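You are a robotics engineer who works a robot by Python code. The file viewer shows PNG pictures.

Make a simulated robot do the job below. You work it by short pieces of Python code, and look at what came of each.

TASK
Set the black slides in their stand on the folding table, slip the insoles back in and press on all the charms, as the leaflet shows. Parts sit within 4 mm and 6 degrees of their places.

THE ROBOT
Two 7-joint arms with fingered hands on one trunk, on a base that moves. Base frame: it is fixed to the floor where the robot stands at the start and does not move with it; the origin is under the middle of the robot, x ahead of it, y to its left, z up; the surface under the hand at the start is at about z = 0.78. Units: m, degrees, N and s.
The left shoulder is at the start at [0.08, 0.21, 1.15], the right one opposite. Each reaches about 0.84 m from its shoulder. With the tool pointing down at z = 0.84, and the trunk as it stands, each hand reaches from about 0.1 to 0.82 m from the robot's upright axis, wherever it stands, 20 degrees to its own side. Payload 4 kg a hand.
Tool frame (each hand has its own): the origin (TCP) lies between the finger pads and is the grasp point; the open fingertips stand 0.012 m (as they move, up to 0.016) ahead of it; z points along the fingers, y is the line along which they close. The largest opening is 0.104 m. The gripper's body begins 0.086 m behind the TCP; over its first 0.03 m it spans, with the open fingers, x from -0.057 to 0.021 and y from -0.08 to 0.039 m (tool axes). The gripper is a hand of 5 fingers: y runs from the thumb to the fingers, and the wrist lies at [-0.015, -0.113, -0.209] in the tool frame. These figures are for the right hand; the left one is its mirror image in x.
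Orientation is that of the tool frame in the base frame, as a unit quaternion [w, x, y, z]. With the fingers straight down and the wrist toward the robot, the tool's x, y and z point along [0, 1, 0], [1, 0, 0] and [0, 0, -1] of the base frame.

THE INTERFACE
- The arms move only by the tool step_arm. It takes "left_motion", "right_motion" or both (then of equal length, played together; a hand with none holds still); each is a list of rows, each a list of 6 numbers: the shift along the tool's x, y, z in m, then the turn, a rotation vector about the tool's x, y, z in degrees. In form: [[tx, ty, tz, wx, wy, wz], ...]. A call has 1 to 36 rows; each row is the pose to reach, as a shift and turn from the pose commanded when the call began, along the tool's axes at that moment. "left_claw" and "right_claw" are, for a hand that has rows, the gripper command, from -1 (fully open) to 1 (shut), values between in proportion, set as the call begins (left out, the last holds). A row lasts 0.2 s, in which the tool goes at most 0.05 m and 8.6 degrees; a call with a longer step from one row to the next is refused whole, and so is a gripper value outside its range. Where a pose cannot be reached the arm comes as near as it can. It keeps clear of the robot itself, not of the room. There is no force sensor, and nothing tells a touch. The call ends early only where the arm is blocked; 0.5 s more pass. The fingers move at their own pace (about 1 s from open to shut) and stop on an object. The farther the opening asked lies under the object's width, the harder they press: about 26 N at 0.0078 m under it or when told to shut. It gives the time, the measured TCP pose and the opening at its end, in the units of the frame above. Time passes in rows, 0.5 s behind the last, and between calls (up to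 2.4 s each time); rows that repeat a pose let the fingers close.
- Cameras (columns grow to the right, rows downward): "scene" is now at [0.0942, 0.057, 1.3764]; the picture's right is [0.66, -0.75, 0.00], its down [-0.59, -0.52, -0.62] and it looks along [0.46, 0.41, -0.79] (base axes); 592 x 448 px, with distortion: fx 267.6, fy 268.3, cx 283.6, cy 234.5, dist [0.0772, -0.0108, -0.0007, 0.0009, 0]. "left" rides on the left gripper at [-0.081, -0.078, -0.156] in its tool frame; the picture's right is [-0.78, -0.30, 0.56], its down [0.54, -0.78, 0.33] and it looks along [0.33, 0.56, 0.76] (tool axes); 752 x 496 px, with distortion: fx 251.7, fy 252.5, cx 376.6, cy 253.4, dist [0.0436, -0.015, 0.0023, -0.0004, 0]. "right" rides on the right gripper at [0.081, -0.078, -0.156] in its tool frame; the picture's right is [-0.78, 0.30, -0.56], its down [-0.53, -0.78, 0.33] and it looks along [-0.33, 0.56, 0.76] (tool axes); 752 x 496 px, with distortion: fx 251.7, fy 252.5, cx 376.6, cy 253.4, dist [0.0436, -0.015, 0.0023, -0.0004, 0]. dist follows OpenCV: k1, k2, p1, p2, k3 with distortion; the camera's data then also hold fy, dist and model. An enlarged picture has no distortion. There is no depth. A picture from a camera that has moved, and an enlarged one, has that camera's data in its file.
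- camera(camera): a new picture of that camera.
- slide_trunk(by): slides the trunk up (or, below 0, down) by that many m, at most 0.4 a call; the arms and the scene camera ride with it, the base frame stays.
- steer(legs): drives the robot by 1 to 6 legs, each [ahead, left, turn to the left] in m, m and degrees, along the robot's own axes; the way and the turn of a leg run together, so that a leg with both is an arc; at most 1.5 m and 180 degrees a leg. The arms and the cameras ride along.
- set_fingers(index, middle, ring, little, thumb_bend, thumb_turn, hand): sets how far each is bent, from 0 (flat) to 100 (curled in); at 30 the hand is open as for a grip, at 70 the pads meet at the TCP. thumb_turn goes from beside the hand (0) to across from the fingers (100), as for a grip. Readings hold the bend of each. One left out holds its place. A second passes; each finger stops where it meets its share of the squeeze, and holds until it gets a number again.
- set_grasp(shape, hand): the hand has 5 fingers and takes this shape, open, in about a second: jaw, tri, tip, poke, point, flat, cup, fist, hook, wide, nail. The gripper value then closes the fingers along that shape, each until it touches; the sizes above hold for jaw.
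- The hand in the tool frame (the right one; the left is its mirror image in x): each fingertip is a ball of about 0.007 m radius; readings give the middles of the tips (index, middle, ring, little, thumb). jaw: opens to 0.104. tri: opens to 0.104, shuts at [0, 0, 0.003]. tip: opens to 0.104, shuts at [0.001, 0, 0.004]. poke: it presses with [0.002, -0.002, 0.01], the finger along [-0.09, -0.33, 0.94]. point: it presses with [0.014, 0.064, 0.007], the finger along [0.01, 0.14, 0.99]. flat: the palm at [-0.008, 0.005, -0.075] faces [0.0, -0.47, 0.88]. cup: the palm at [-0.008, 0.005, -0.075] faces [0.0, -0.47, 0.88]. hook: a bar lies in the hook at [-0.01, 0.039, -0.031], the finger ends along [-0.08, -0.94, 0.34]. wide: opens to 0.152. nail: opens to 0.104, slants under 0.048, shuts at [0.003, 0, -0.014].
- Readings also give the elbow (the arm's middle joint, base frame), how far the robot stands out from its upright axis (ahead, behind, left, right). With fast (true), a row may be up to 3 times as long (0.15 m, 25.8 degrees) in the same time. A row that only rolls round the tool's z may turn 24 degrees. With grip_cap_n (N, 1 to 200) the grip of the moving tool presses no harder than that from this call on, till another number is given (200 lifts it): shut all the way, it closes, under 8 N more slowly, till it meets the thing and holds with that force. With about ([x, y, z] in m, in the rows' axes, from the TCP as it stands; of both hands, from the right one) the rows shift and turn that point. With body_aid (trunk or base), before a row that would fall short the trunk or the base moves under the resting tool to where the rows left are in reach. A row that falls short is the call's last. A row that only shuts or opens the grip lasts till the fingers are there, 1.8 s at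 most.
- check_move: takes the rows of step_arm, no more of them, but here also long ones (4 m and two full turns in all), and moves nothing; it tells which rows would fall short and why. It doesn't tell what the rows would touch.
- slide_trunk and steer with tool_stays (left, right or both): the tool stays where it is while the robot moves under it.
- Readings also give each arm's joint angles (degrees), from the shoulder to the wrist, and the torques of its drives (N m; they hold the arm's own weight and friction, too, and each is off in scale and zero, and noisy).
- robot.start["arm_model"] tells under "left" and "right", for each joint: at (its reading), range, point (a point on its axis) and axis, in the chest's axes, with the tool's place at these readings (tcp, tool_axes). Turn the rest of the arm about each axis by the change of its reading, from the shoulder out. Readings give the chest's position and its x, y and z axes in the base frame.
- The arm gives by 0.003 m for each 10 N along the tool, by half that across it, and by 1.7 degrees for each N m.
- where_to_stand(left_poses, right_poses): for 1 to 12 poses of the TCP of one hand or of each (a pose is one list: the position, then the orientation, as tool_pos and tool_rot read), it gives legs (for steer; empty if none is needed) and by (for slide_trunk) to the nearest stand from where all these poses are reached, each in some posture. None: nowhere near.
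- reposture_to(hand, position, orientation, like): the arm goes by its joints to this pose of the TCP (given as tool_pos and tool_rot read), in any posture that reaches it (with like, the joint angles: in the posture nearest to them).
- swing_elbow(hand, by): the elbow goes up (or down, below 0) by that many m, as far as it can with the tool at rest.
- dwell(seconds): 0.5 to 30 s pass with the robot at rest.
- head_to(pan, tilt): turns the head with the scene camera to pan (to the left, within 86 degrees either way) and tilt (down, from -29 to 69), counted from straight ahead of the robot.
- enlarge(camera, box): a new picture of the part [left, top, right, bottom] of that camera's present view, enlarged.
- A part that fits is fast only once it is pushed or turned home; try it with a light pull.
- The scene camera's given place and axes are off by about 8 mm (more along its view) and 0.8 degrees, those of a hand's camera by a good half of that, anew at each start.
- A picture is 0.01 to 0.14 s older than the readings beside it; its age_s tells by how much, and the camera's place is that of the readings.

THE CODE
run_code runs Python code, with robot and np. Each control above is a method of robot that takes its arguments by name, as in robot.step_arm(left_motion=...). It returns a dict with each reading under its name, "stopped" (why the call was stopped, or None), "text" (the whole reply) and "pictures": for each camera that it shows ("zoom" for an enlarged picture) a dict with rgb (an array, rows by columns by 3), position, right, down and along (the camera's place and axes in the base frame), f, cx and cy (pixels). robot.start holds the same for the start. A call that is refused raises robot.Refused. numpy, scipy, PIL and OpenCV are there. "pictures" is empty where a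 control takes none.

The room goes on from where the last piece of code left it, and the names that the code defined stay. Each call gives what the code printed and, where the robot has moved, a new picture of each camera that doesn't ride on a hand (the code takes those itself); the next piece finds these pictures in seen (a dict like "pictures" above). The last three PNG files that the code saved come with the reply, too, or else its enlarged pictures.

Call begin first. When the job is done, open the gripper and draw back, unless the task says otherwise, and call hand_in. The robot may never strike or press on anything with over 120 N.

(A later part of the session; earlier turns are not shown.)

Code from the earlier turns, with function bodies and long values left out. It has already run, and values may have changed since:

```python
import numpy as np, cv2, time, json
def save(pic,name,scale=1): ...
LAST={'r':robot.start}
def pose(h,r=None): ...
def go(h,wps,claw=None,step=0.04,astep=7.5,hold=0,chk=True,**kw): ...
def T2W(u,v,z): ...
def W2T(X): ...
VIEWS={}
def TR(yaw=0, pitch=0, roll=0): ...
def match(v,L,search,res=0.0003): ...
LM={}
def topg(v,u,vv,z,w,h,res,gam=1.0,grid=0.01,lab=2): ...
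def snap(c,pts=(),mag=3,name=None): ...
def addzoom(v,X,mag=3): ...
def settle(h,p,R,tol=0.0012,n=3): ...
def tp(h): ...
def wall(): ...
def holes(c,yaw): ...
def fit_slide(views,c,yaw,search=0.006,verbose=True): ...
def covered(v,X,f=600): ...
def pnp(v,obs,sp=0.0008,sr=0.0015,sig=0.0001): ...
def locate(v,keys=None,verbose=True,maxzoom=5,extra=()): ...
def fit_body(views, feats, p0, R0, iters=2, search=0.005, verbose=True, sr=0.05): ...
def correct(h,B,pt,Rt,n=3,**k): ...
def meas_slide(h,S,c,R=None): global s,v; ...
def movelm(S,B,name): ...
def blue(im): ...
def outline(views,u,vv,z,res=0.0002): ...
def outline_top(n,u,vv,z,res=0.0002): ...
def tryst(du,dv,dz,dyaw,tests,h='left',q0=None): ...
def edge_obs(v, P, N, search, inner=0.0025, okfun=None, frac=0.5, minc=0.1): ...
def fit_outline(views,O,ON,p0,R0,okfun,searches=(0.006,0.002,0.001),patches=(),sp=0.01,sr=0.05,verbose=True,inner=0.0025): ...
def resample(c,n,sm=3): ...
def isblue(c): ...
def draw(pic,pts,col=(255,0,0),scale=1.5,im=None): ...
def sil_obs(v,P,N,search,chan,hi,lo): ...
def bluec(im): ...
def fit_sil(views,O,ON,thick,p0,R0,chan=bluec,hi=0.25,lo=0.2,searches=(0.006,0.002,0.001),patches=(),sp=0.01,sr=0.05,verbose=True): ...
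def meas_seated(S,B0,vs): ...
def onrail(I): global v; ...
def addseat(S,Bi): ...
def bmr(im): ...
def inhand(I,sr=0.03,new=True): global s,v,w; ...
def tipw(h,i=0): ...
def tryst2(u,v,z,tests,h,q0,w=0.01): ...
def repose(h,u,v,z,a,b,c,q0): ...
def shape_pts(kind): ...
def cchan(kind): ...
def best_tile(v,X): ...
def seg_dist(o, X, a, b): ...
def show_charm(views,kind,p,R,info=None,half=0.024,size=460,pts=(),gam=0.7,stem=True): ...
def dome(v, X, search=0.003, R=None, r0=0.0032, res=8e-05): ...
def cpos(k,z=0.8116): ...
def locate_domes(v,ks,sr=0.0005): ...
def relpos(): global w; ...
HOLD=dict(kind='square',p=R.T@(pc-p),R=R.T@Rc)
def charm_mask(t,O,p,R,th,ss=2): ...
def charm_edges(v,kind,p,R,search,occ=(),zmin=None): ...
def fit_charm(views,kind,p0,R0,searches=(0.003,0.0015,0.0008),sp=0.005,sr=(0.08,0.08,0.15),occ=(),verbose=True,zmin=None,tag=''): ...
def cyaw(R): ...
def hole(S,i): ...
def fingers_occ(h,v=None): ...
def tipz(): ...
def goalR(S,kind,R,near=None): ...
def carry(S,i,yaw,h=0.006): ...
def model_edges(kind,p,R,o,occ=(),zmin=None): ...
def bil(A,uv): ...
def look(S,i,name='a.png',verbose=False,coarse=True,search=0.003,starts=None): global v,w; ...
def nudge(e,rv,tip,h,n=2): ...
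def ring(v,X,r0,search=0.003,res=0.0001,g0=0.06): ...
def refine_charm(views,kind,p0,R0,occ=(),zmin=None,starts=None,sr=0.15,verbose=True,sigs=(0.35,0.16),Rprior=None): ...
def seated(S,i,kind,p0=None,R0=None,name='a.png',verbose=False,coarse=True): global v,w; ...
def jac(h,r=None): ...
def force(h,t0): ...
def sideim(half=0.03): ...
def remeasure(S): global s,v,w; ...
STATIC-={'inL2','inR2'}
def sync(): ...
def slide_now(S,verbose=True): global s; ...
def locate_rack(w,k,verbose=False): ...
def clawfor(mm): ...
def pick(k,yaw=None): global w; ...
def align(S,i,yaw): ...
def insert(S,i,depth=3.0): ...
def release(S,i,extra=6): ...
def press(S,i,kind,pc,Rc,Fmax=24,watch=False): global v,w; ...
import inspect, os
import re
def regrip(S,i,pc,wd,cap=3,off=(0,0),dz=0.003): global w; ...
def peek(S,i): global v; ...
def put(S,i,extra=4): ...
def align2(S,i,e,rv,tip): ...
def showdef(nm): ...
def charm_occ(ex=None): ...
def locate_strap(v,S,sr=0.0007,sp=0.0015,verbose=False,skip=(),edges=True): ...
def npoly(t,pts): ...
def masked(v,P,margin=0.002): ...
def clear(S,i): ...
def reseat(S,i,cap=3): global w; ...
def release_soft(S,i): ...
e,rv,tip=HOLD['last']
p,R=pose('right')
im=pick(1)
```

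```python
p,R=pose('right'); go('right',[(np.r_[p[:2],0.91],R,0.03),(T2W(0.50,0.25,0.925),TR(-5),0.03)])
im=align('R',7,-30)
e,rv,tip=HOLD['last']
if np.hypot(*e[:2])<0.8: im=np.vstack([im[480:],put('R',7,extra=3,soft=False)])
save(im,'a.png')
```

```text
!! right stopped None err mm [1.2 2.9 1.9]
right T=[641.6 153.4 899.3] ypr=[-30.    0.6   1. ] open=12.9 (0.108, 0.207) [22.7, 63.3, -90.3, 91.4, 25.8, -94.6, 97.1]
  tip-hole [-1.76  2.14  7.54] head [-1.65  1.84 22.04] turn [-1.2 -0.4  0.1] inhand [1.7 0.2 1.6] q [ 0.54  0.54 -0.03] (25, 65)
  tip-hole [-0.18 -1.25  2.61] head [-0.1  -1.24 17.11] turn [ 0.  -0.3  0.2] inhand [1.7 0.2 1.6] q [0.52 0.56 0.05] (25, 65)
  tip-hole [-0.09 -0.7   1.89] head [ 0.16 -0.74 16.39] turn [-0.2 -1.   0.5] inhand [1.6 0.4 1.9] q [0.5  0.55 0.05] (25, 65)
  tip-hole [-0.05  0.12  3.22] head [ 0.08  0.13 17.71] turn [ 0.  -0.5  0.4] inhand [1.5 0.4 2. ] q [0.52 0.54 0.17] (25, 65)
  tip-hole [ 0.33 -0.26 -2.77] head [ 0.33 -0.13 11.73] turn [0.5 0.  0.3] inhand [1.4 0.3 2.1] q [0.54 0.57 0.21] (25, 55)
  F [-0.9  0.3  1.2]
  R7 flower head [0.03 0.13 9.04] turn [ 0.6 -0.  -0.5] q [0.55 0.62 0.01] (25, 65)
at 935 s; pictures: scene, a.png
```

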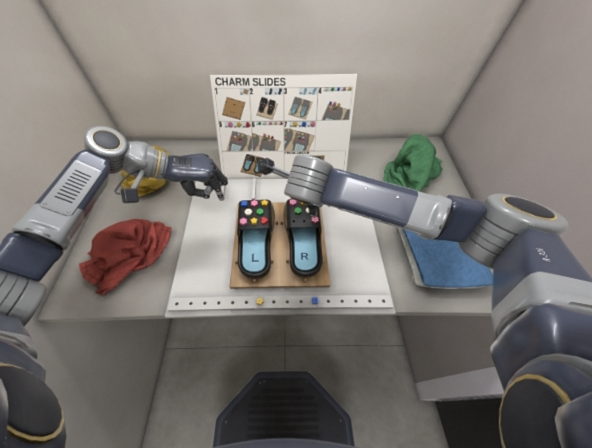

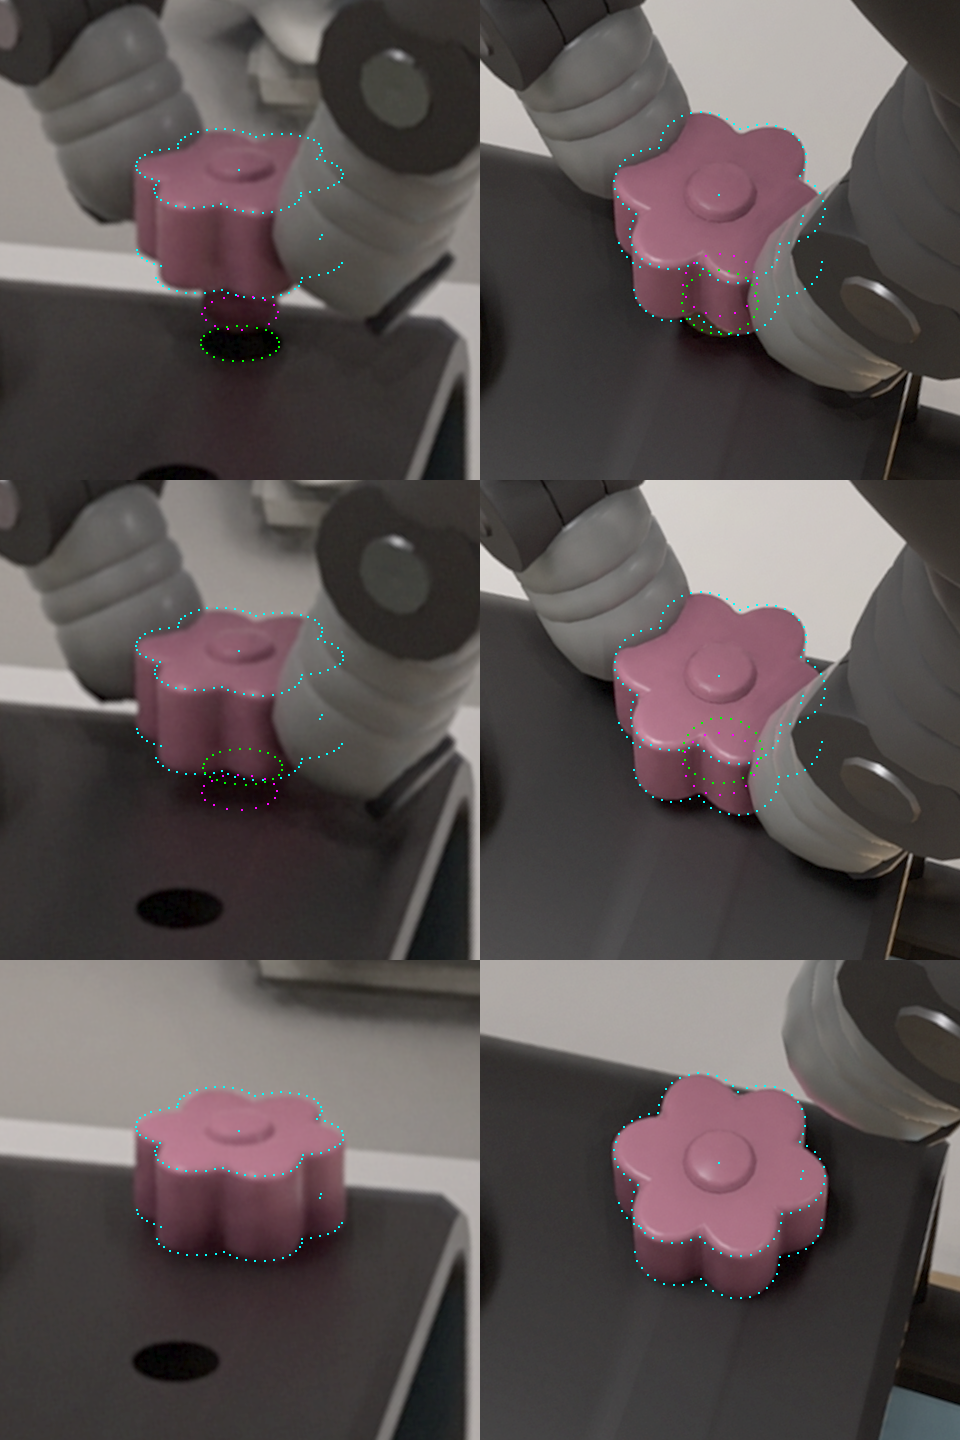

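```python
press('R',7,'flower',HOLD['pc'],HOLD['Rc']); save(HOLD['im'],'b.png')
im=pick(10); save(im,'a.png')
slide_now('L'); slide_now('R')
```

```text
press ['5N@-1.4,1.7,-1.3', '12N@-1.4,1.7,-1.4', '16N@-0.7,2.3,-0.8', '23N@-0.8,2.5,-0.9', '31N@-0.6,2.4,-1.0'] tip [-0.6  2.4 -1. ]
  R7 flower head [-0.03  0.01  9.05] turn [ 1.  -0.  -0.3] q [0.58 0.63 0.13] (25, 65)
 over 10 square (0.108, 0.144) [40.2, 58.8, -127.7, 122.9, 6.4, -87.2, 101.0]
  to go [  0.7  -1.1 -10.2] charm off its slot [-0.3  0.3] yaw -0.2 n 4 [70] inl 0.99
  to go [-1.  -0.3 -6.6] charm off its slot [-0.4  0.3] yaw -0.4 n 4 [71] inl 0.96
  to go [-0.6  0.6 -0.6] charm off its slot [-0.3  0.4] yaw -0.5 n 3 [78] inl 0.95
right tip 0.0114 [66.0, 100.0, 100.0, 100.0, 66.0, 100.0] [  1.4  11.8   4.5  -7.9  -2.1 -59.  -25.6  -4.3 -65.6 -36.8  -6.2 -70.8  -0.2 -12.    2.7]
  held [0.4 1.5 4. ] yaw 3.8 inl 0.98 [45]
slide L [670.42 314.32] yaw 1.88 n=8 maxerr 0.33
slide R [672.6  180.93] yaw 0.05 n=8 maxerr 0.20
at 957 s; pictures: scene, b.png, a.png
```

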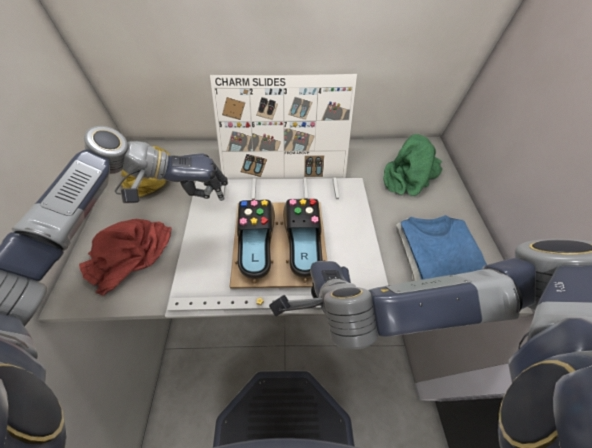

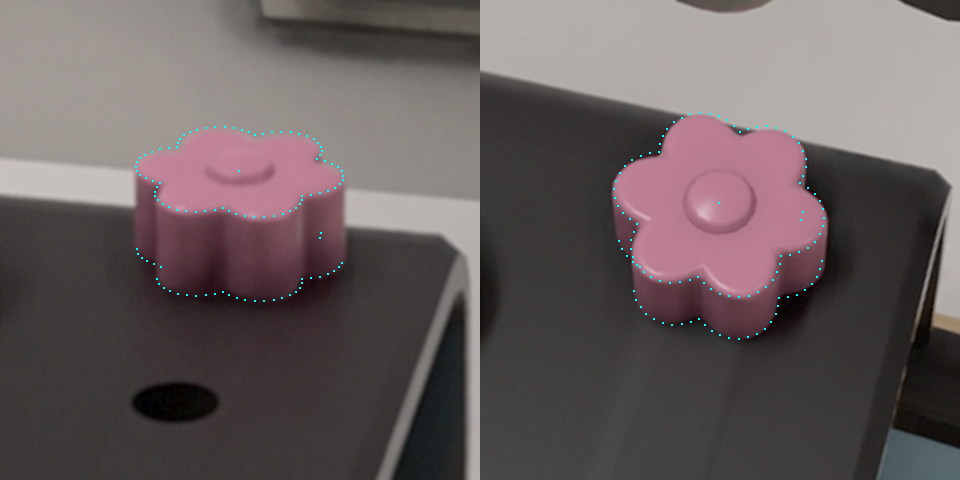

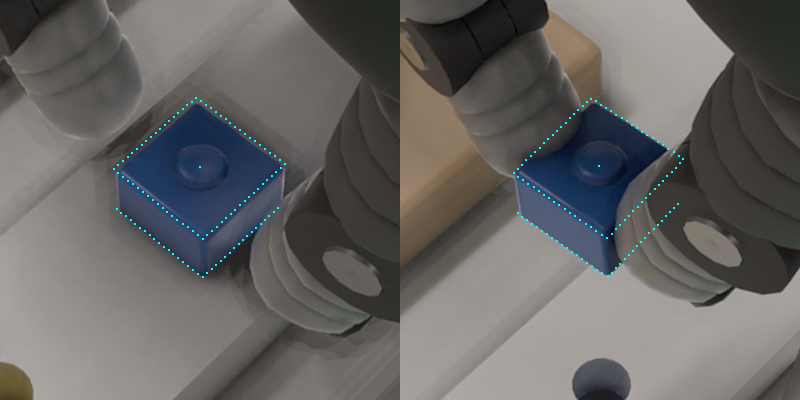

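```python
im=align('R',6,0); clear('R',6)
e,rv,tip=HOLD['last']
if np.hypot(*e[:2])<0.8: im=np.vstack([im[480:],put('R',6,extra=2.5,soft=False)])
save(im,'a.png')
```

```text
!! right stopped None err mm [ 2.3  3.  -0.1]
right T=[640.7 176.7 900. ] ypr=[-4.2  0.6  0.8] open=10.2 (0.108, 0.183) [28.1, 67.3, -95.7, 95.4, 30.0, -76.7, 78.9]
  tip-hole [-2.38 -0.99  7.59] head [-1.61 -0.88 22.07] turn [ 0.6 -3.   5.7] inhand [1.4 0.6 2.5] q [0.58 0.54 0.01] (15, 44)
  tip-hole [-0.06 -0.47  3.01] head [-0.51 -0.62 17.5 ] turn [-0.5  1.8 -3.1] inhand [0.4 0.4 2.9] q [ 0.49  0.53 -0.12] (16, 34)
  tip-hole [0.01 0.74 2.14] head [-0.34  1.02 16.64] turn [1.1 1.4 0.5] inhand [0.8 0.4 2.9] q [0.51 0.56 0.09] (16, 34)
  tip-hole [ 0.18 -0.43  1.07] head [-0.04 -0.15 15.56] turn [1.1 0.9 0.9] inhand [0.9 0.4 2.9] q [0.51 0.55 0.01] (16, 34)
  index [11.4  0.1 14.7] [(14.7, 'R4'), (15.3, 'R3')]
  thumb [-13.4  -0.8  14.1] [(20.8, 'R7'), (36.3, 'R4')]
  tip-hole [-0.26 -0.79 -1.98] head [-0.67 -0.25 12.51] turn [2.1 1.6 0.7] inhand [0.9 0.5 2.6] q [ 0.55  0.54 -0.09] (16, 24)
  F [ 1.   0.2 -0.5]
  tip-hole [-0.17 -0.77 -3.46] head [-0.66 -0.6  11.03] turn [0.7 1.9 0.7] inhand [0.8 0.6 2.8] q [0.55 0.53 0.14] (16, 35)
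  R6 square head [-0.48 -0.15  8.97] turn [1.7 0.1 1.7] q [0.62 0.63 0.08] (16, 44)
at 970 s; pictures: scene, a.png
```

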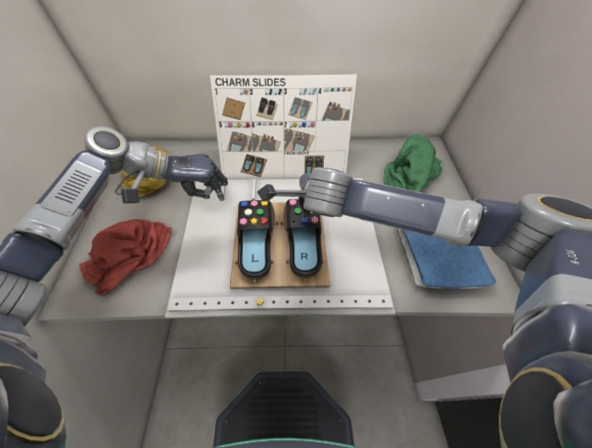

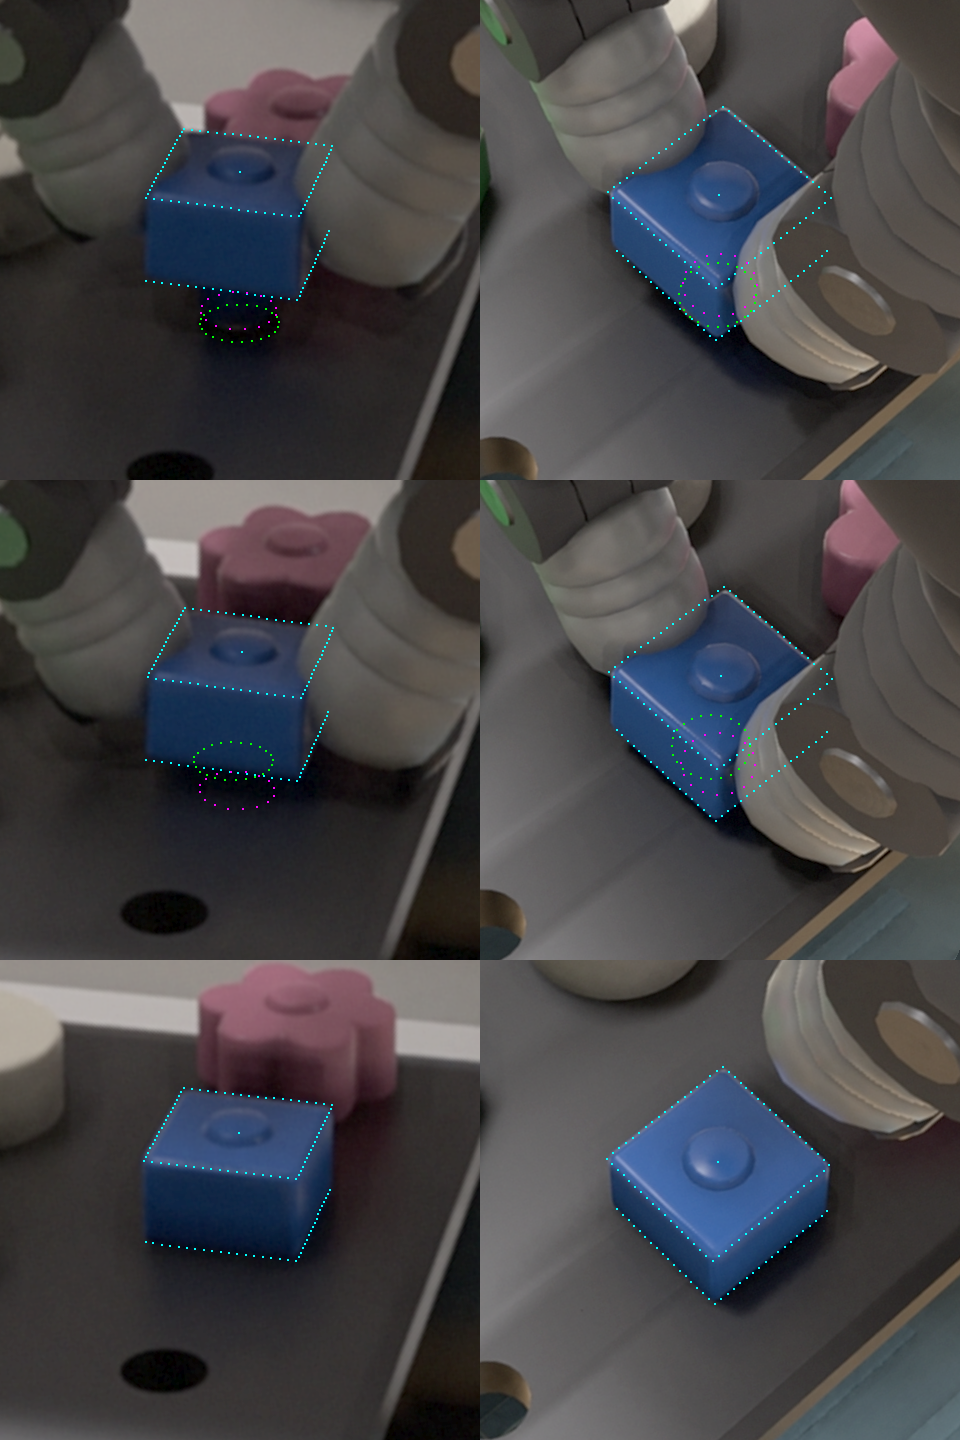

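```python
press('R',6,'square',HOLD['pc'],HOLD['Rc']); save(HOLD['im'],'b.png')
p,R=pose('right'); go('right',[(np.r_[p[:2],0.93],R,0.03),(T2W(0.47,0.22,0.93),TR(0),0.03)],hold=1)
slide_now('L'); slide_now('R')
im=pick(6); save(im,'a.png')
```

```text
press ['4N@1.5,0.4,-1.1', '9N@-0.8,-0.4,-2.1', '19N@-0.4,0.4,-2.5', '25N@-0.2,-0.9,-2.5'] tip [-0.2 -0.9 -2.5]
  R6 square head [-0.11  0.16  9.13] turn [ 1.6 -0.1  1.9] q [ 0.65  0.67 -0.04] (16, 46)
!! right stopped None err mm [-0.8  1.8  3.4]
slide L [670.54 314.39] yaw 1.92 n=8 maxerr 0.34
slide R [672.95 181.28] yaw 0.09 n=8 maxerr 0.18
!! right stopped None err mm [-1.5 -1.7 -4.3]
 over 6 star (0.108, 0.303) [2.2, 53.2, -105.2, 103.9, 15.1, -97.8, 106.2]
  to go [ -0.5  -0.7 -11.6] charm off its slot [-0.2  0.1] yaw -0.2 n 4 [57] inl 0.95
  to go [ 1.   0.6 -6.5] charm off its slot [-0.2  0.2] yaw -0.7 n 4 [66] inl 0.91
  to go [-0.6  0.7  0.2] charm off its slot [-0.2  0.1] yaw -0.3 n 4 [69] inl 0.86
right tip 0.013 [65.0, 98.0, 100.0, 100.0, 64.0, 100.0] [  0.1  12.1   4.3  -7.6  -2.6 -54.8 -24.4  -4.7 -62.3 -37.6  -7.1 -68.5  -0.8 -14.6   2.6]
  held [-4.5 -0.1  1.8] yaw 1.8 inl 0.88 [57]
at 992 s; pictures: scene, b.png, a.png
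```

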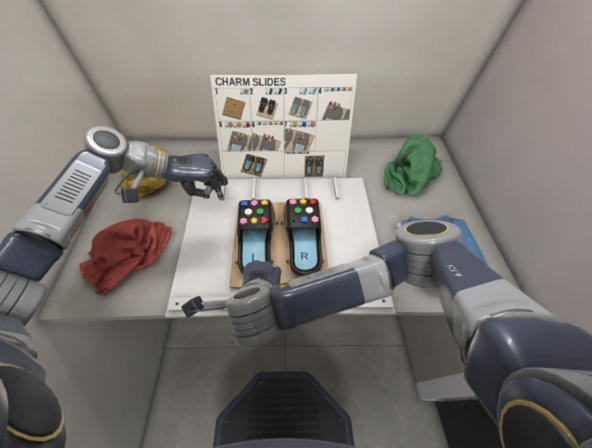

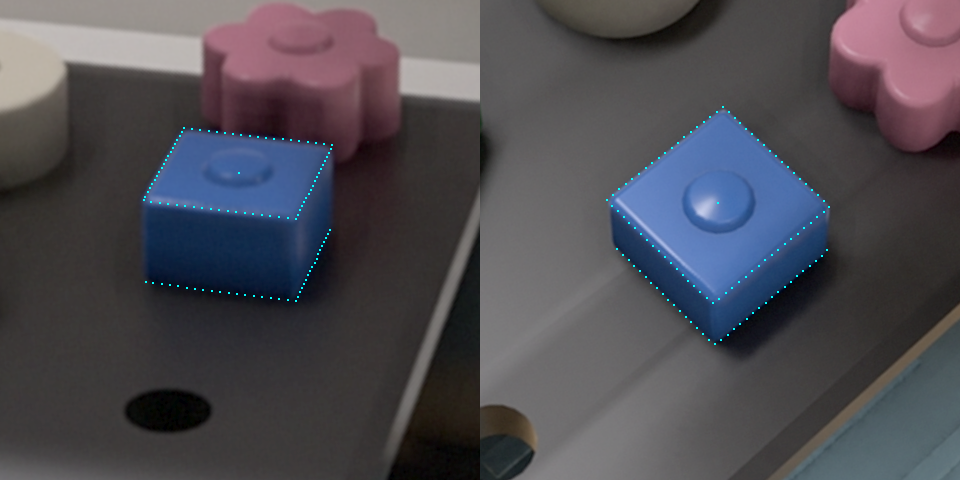

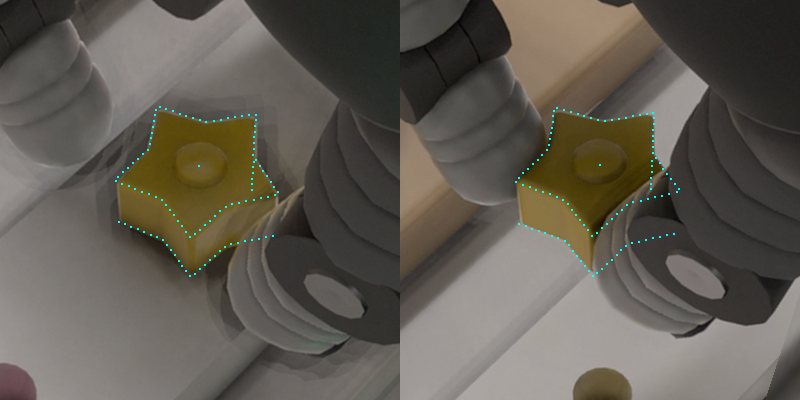

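```python
im=align('R',5,18); clear('R',5); save(im,'a.png')
```

```text
right T=[640.9 215.1 900.2] ypr=[16.4  0.5  0.1] open=14.3 (0.108, 0.182) [27.9, 67.8, -95.4, 93.3, 35.8, -63.9, 59.2]
  tip-hole [-1.7   1.41  7.72] head [-1.44  0.64 22.2 ] turn [-3. -1.  1.] inhand [-3.9 -0.7  1. ] q [ 0.53  0.59 -0.36] (7, 11)
  tip-hole [-0.67 -0.9   2.39] head [-0.49 -0.29 16.88] turn [ 2.4 -0.7 -1.3] inhand [-4.3 -0.5  1. ] q [ 0.51  0.57 -0.15] (7, 11)
  tip-hole [-0.53  0.31  2.63] head [-0.37  0.26 17.13] turn [-0.2 -0.6 -1.6] inhand [-4.2 -0.6  0.9] q [ 0.52  0.57 -0.1 ] (7, 11)
  index [ 9.4  8.7 14. ] [(20.1, 'R3'), (29.9, 'R6')]
  thumb [-14.8   0.5  14.4] [(22.8, 'R6'), (37.3, 'R3')]
at 999 s; pictures: scene, a.png
```

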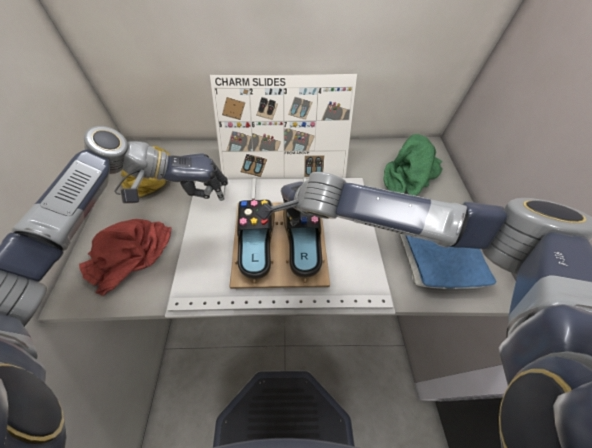

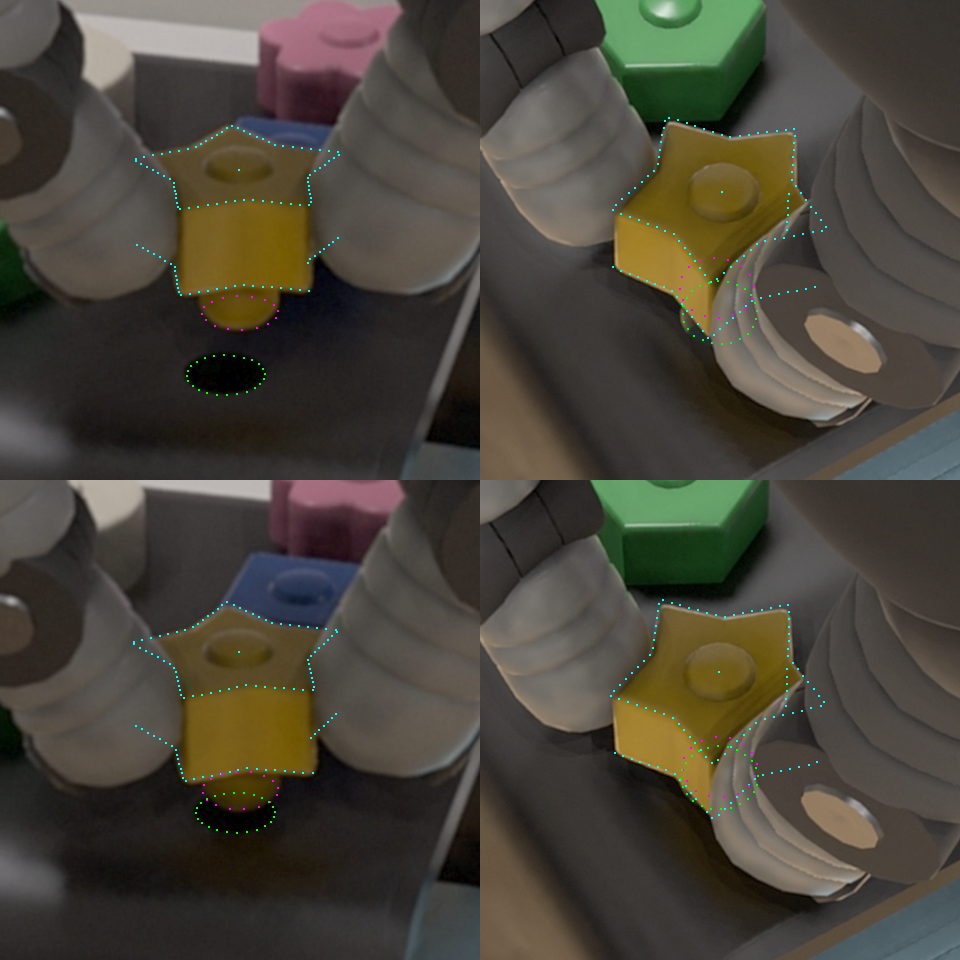

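```python
save(put('R',5,extra=6,soft=False),'a.png')
```

```text
loc right ['L4', 'L6'] [3] [-0.38  0.34 -0.39] e [0.18 0.3 ] edge med 0.47 n=22
  tip-hole [ 0.28  0.14 -3.12] head [ 0.4   0.13 11.38] turn [-0.  -0.5  1.3] inhand [-3.8 -0.7  0.5] q [ 0.54  0.58 -0.08] (7, 1)
  F [-0.6  0.2  0.6]
  R5 star head [0.22 0.07 8.98] turn [2.2 2.  2.6] q [0.58 0.59 0.08] (7, 15)
at 1003 s; pictures: scene, a.png
```

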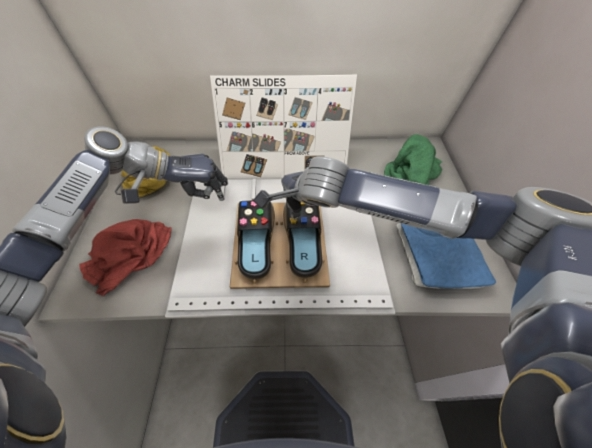

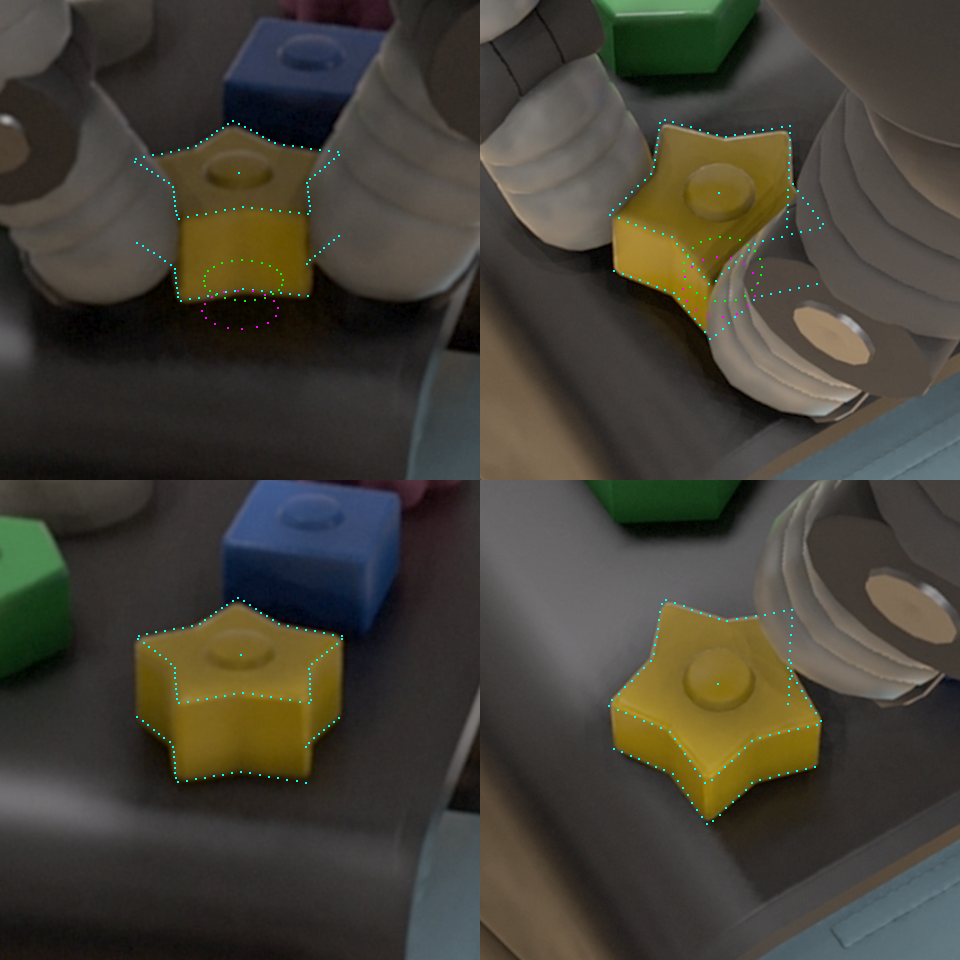

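```python
press('R',5,'star',HOLD['pc'],HOLD['Rc']); save(HOLD['im'],'b.png')
p,R=pose('right'); go('right',[(np.r_[p[:2],0.93],R,0.03),(T2W(0.46,0.12,0.93),TR(0),0.03)],hold=1); print(wall())
slide_now('L'); slide_now('R')
fs=sorted([f for f in os.listdir('.') if f.startswith('lib')],key=lambda f:int(re.sub(r'\D','',f) or 0))
for nm in ['locate','meas_seated','topg','fit_body']: showdef(nm)
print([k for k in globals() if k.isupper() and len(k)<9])
for f in fs:
    for l in open(f):
        if 'peg' in l.lower(): print(f,l[:250])
```

```text
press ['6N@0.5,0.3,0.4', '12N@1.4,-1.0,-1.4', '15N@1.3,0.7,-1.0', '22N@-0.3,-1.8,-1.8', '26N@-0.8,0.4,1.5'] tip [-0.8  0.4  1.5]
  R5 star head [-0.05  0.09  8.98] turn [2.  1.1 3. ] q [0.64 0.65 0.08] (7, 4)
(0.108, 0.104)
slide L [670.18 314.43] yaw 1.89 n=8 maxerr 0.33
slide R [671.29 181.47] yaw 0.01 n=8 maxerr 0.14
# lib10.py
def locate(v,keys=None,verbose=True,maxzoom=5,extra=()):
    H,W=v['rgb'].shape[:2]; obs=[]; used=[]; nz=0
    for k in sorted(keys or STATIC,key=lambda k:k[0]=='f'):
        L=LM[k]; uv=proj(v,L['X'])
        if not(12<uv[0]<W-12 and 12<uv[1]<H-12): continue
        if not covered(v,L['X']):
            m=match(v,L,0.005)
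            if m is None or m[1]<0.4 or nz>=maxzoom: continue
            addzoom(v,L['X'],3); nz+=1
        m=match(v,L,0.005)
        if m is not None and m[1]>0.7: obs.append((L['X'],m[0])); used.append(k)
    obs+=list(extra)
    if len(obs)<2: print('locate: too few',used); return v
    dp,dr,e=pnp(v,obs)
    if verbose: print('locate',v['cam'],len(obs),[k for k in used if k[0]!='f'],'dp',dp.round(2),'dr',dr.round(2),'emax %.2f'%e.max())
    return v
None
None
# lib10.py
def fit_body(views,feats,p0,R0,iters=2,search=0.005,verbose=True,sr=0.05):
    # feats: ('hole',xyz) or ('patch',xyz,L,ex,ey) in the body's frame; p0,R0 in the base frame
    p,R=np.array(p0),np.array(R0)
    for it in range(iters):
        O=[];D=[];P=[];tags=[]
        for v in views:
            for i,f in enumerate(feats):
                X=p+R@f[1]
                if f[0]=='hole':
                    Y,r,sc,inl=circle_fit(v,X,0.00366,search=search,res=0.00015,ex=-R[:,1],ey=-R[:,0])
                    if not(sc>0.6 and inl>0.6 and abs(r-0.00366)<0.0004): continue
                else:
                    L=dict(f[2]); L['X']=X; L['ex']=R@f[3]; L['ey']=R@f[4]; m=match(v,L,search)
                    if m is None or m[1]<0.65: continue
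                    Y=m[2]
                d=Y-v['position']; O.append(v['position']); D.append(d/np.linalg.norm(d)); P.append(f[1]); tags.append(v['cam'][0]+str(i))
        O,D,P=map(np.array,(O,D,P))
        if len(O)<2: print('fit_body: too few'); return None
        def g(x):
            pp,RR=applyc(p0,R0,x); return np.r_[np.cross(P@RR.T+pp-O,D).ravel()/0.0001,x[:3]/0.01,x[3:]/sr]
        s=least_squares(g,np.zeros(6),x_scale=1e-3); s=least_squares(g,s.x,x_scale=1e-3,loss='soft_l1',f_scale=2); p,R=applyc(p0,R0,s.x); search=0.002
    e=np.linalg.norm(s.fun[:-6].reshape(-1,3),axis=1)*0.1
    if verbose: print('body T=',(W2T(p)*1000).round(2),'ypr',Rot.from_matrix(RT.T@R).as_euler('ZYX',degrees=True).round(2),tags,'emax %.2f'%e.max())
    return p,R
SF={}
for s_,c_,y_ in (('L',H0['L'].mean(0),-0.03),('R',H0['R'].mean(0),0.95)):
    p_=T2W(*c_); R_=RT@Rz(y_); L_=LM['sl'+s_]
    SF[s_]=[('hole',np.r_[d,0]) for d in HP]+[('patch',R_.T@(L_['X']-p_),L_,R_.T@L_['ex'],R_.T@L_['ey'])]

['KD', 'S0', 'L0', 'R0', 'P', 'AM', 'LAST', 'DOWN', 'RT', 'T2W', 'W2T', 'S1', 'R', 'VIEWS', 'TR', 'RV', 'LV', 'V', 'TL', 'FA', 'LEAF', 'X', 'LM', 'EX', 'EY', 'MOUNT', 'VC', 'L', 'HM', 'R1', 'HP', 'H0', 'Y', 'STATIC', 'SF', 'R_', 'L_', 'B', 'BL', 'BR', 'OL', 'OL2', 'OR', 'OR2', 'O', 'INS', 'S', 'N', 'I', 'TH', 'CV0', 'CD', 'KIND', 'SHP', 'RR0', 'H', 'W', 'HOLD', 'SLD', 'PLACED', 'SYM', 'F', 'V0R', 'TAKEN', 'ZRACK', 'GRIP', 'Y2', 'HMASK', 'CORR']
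at 1017 s; pictures: scene, b.png
```

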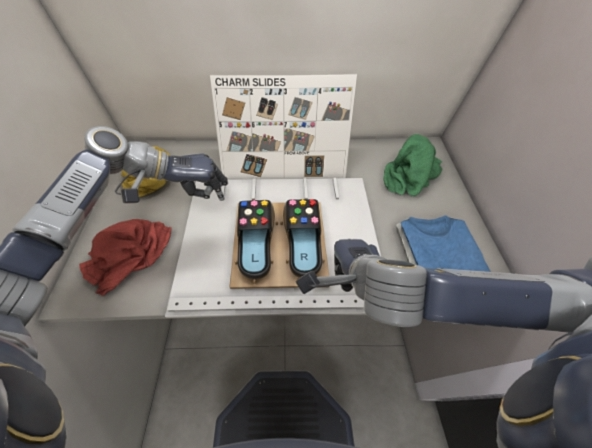

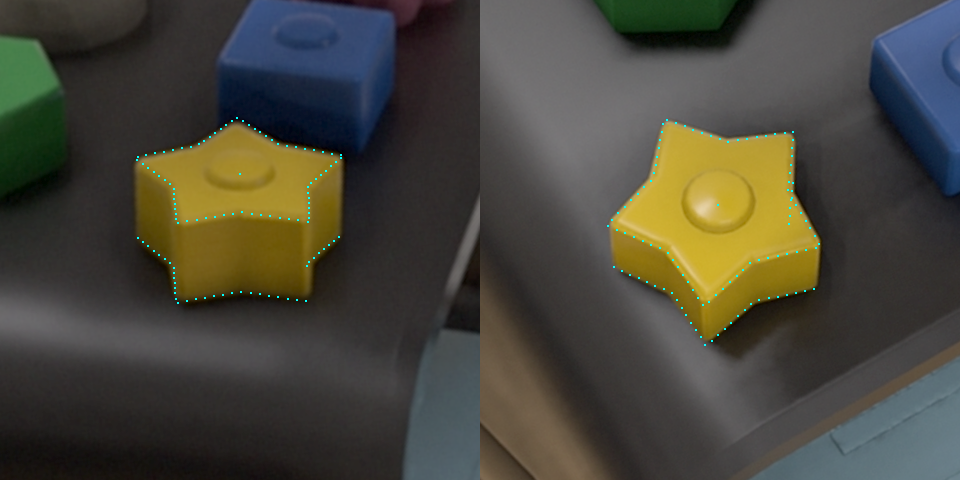

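```python
print(list(VIEWS.keys())); print(STATIC); print({k:(W2T(L['X'])*1000).round(1).tolist() for k,L in LM.items() if k[0]!='f'})
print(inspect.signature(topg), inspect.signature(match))
s=snap('scene',[T2W(0.615,0.245,0.82)],mag=4); addzoom(s,T2W(0.53,0.245,0.81),6); addzoom(s,T2W(0.69,0.245,0.84),6); locate(s,verbose=True,maxzoom=3)
im=topg(s,0.62,0.245,0.8068,0.30,0.36,0.0003); print(im.shape); save(im,'a.png')
```

```text
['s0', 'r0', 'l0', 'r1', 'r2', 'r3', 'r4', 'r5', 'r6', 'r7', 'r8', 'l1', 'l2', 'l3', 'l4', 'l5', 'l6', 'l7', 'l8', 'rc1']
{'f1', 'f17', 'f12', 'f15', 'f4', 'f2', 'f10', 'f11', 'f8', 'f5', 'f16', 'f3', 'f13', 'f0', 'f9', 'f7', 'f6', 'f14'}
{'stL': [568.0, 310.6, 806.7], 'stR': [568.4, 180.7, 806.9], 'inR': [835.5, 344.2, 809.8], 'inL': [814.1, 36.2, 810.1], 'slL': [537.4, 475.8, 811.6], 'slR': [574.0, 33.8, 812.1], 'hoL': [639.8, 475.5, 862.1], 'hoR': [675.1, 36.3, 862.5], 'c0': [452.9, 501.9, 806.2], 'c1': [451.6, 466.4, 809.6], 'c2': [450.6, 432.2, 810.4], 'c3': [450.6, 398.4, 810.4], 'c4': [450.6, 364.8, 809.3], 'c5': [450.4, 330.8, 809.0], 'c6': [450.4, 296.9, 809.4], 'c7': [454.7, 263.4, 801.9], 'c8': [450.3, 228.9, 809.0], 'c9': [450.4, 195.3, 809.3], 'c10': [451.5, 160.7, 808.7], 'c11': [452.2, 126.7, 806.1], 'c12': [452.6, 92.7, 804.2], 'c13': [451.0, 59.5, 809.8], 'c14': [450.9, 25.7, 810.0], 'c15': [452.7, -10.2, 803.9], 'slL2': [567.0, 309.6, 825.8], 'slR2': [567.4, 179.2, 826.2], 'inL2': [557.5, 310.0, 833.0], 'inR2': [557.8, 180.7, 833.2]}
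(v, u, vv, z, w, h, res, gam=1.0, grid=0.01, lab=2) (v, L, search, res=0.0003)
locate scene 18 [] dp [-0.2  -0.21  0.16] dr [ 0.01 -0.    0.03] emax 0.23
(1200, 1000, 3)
at 1017 s; pictures: a.png
```

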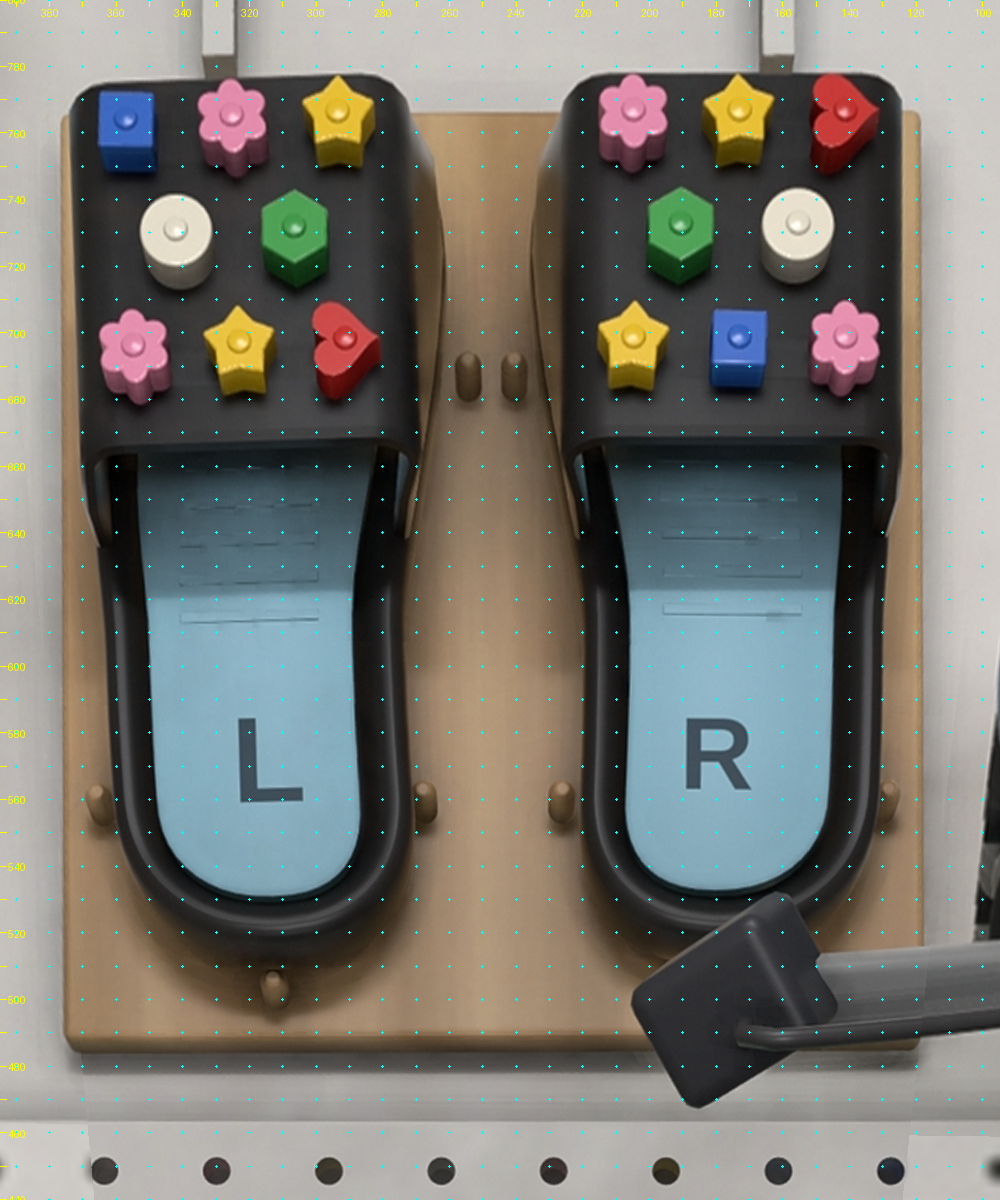

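```python
for k in VIEWS:
    x=VIEWS[k]; print(k,x['cam'],(W2T(x['position'])).round(3),len(x.get('tiles',[])),[int(t['f']) for t in x.get('tiles',[]) if covered(dict(tiles=[t]),T2W(0.62,0.245,0.8068),300)])
im=topg(VIEWS['s0'],0.62,0.245,0.8068,0.30,0.36,0.0003); save(im,'a.png')
```

```text
s0 scene [0.187 0.238 1.473] 16 [1006]
r0 right [0.445 0.085 1.224] 8 [712]
l0 left [0.432 0.363 1.228] 8 [711]
r1 right [0.475 0.181 1.127] 8 [712]
r2 right [0.576 0.193 1.106] 8 [682]
r3 right [0.499 0.197 1.053] 8 [682]
r4 right [0.474 0.223 1.111] 8 [708]
r5 right [0.364 0.107 1.125] 8 [708]
r6 right [ 0.521 -0.008  1.121] 8 [708]
r7 right [0.507 0.126 1.133] 8 [712]
r8 right [0.471 0.093 1.184] 8 [712, 708]
l1 left [0.465 0.298 1.128] 8 [711]
l2 left [0.573 0.3   1.112] 8 [678]
l3 left [0.49  0.285 1.053] 8 [678]
l4 left [0.466 0.261 1.113] 8 [708]
l5 left [0.385 0.336 1.126] 8 [708]
l6 left [0.517 0.466 1.127] 8 [708]
l7 left [0.503 0.355 1.14 ] 8 [711]
l8 left [0.465 0.391 1.189] 8 [708]
rc1 right [0.456 0.176 1.029] 9 [734]
at 1017 s; pictures: a.png
```

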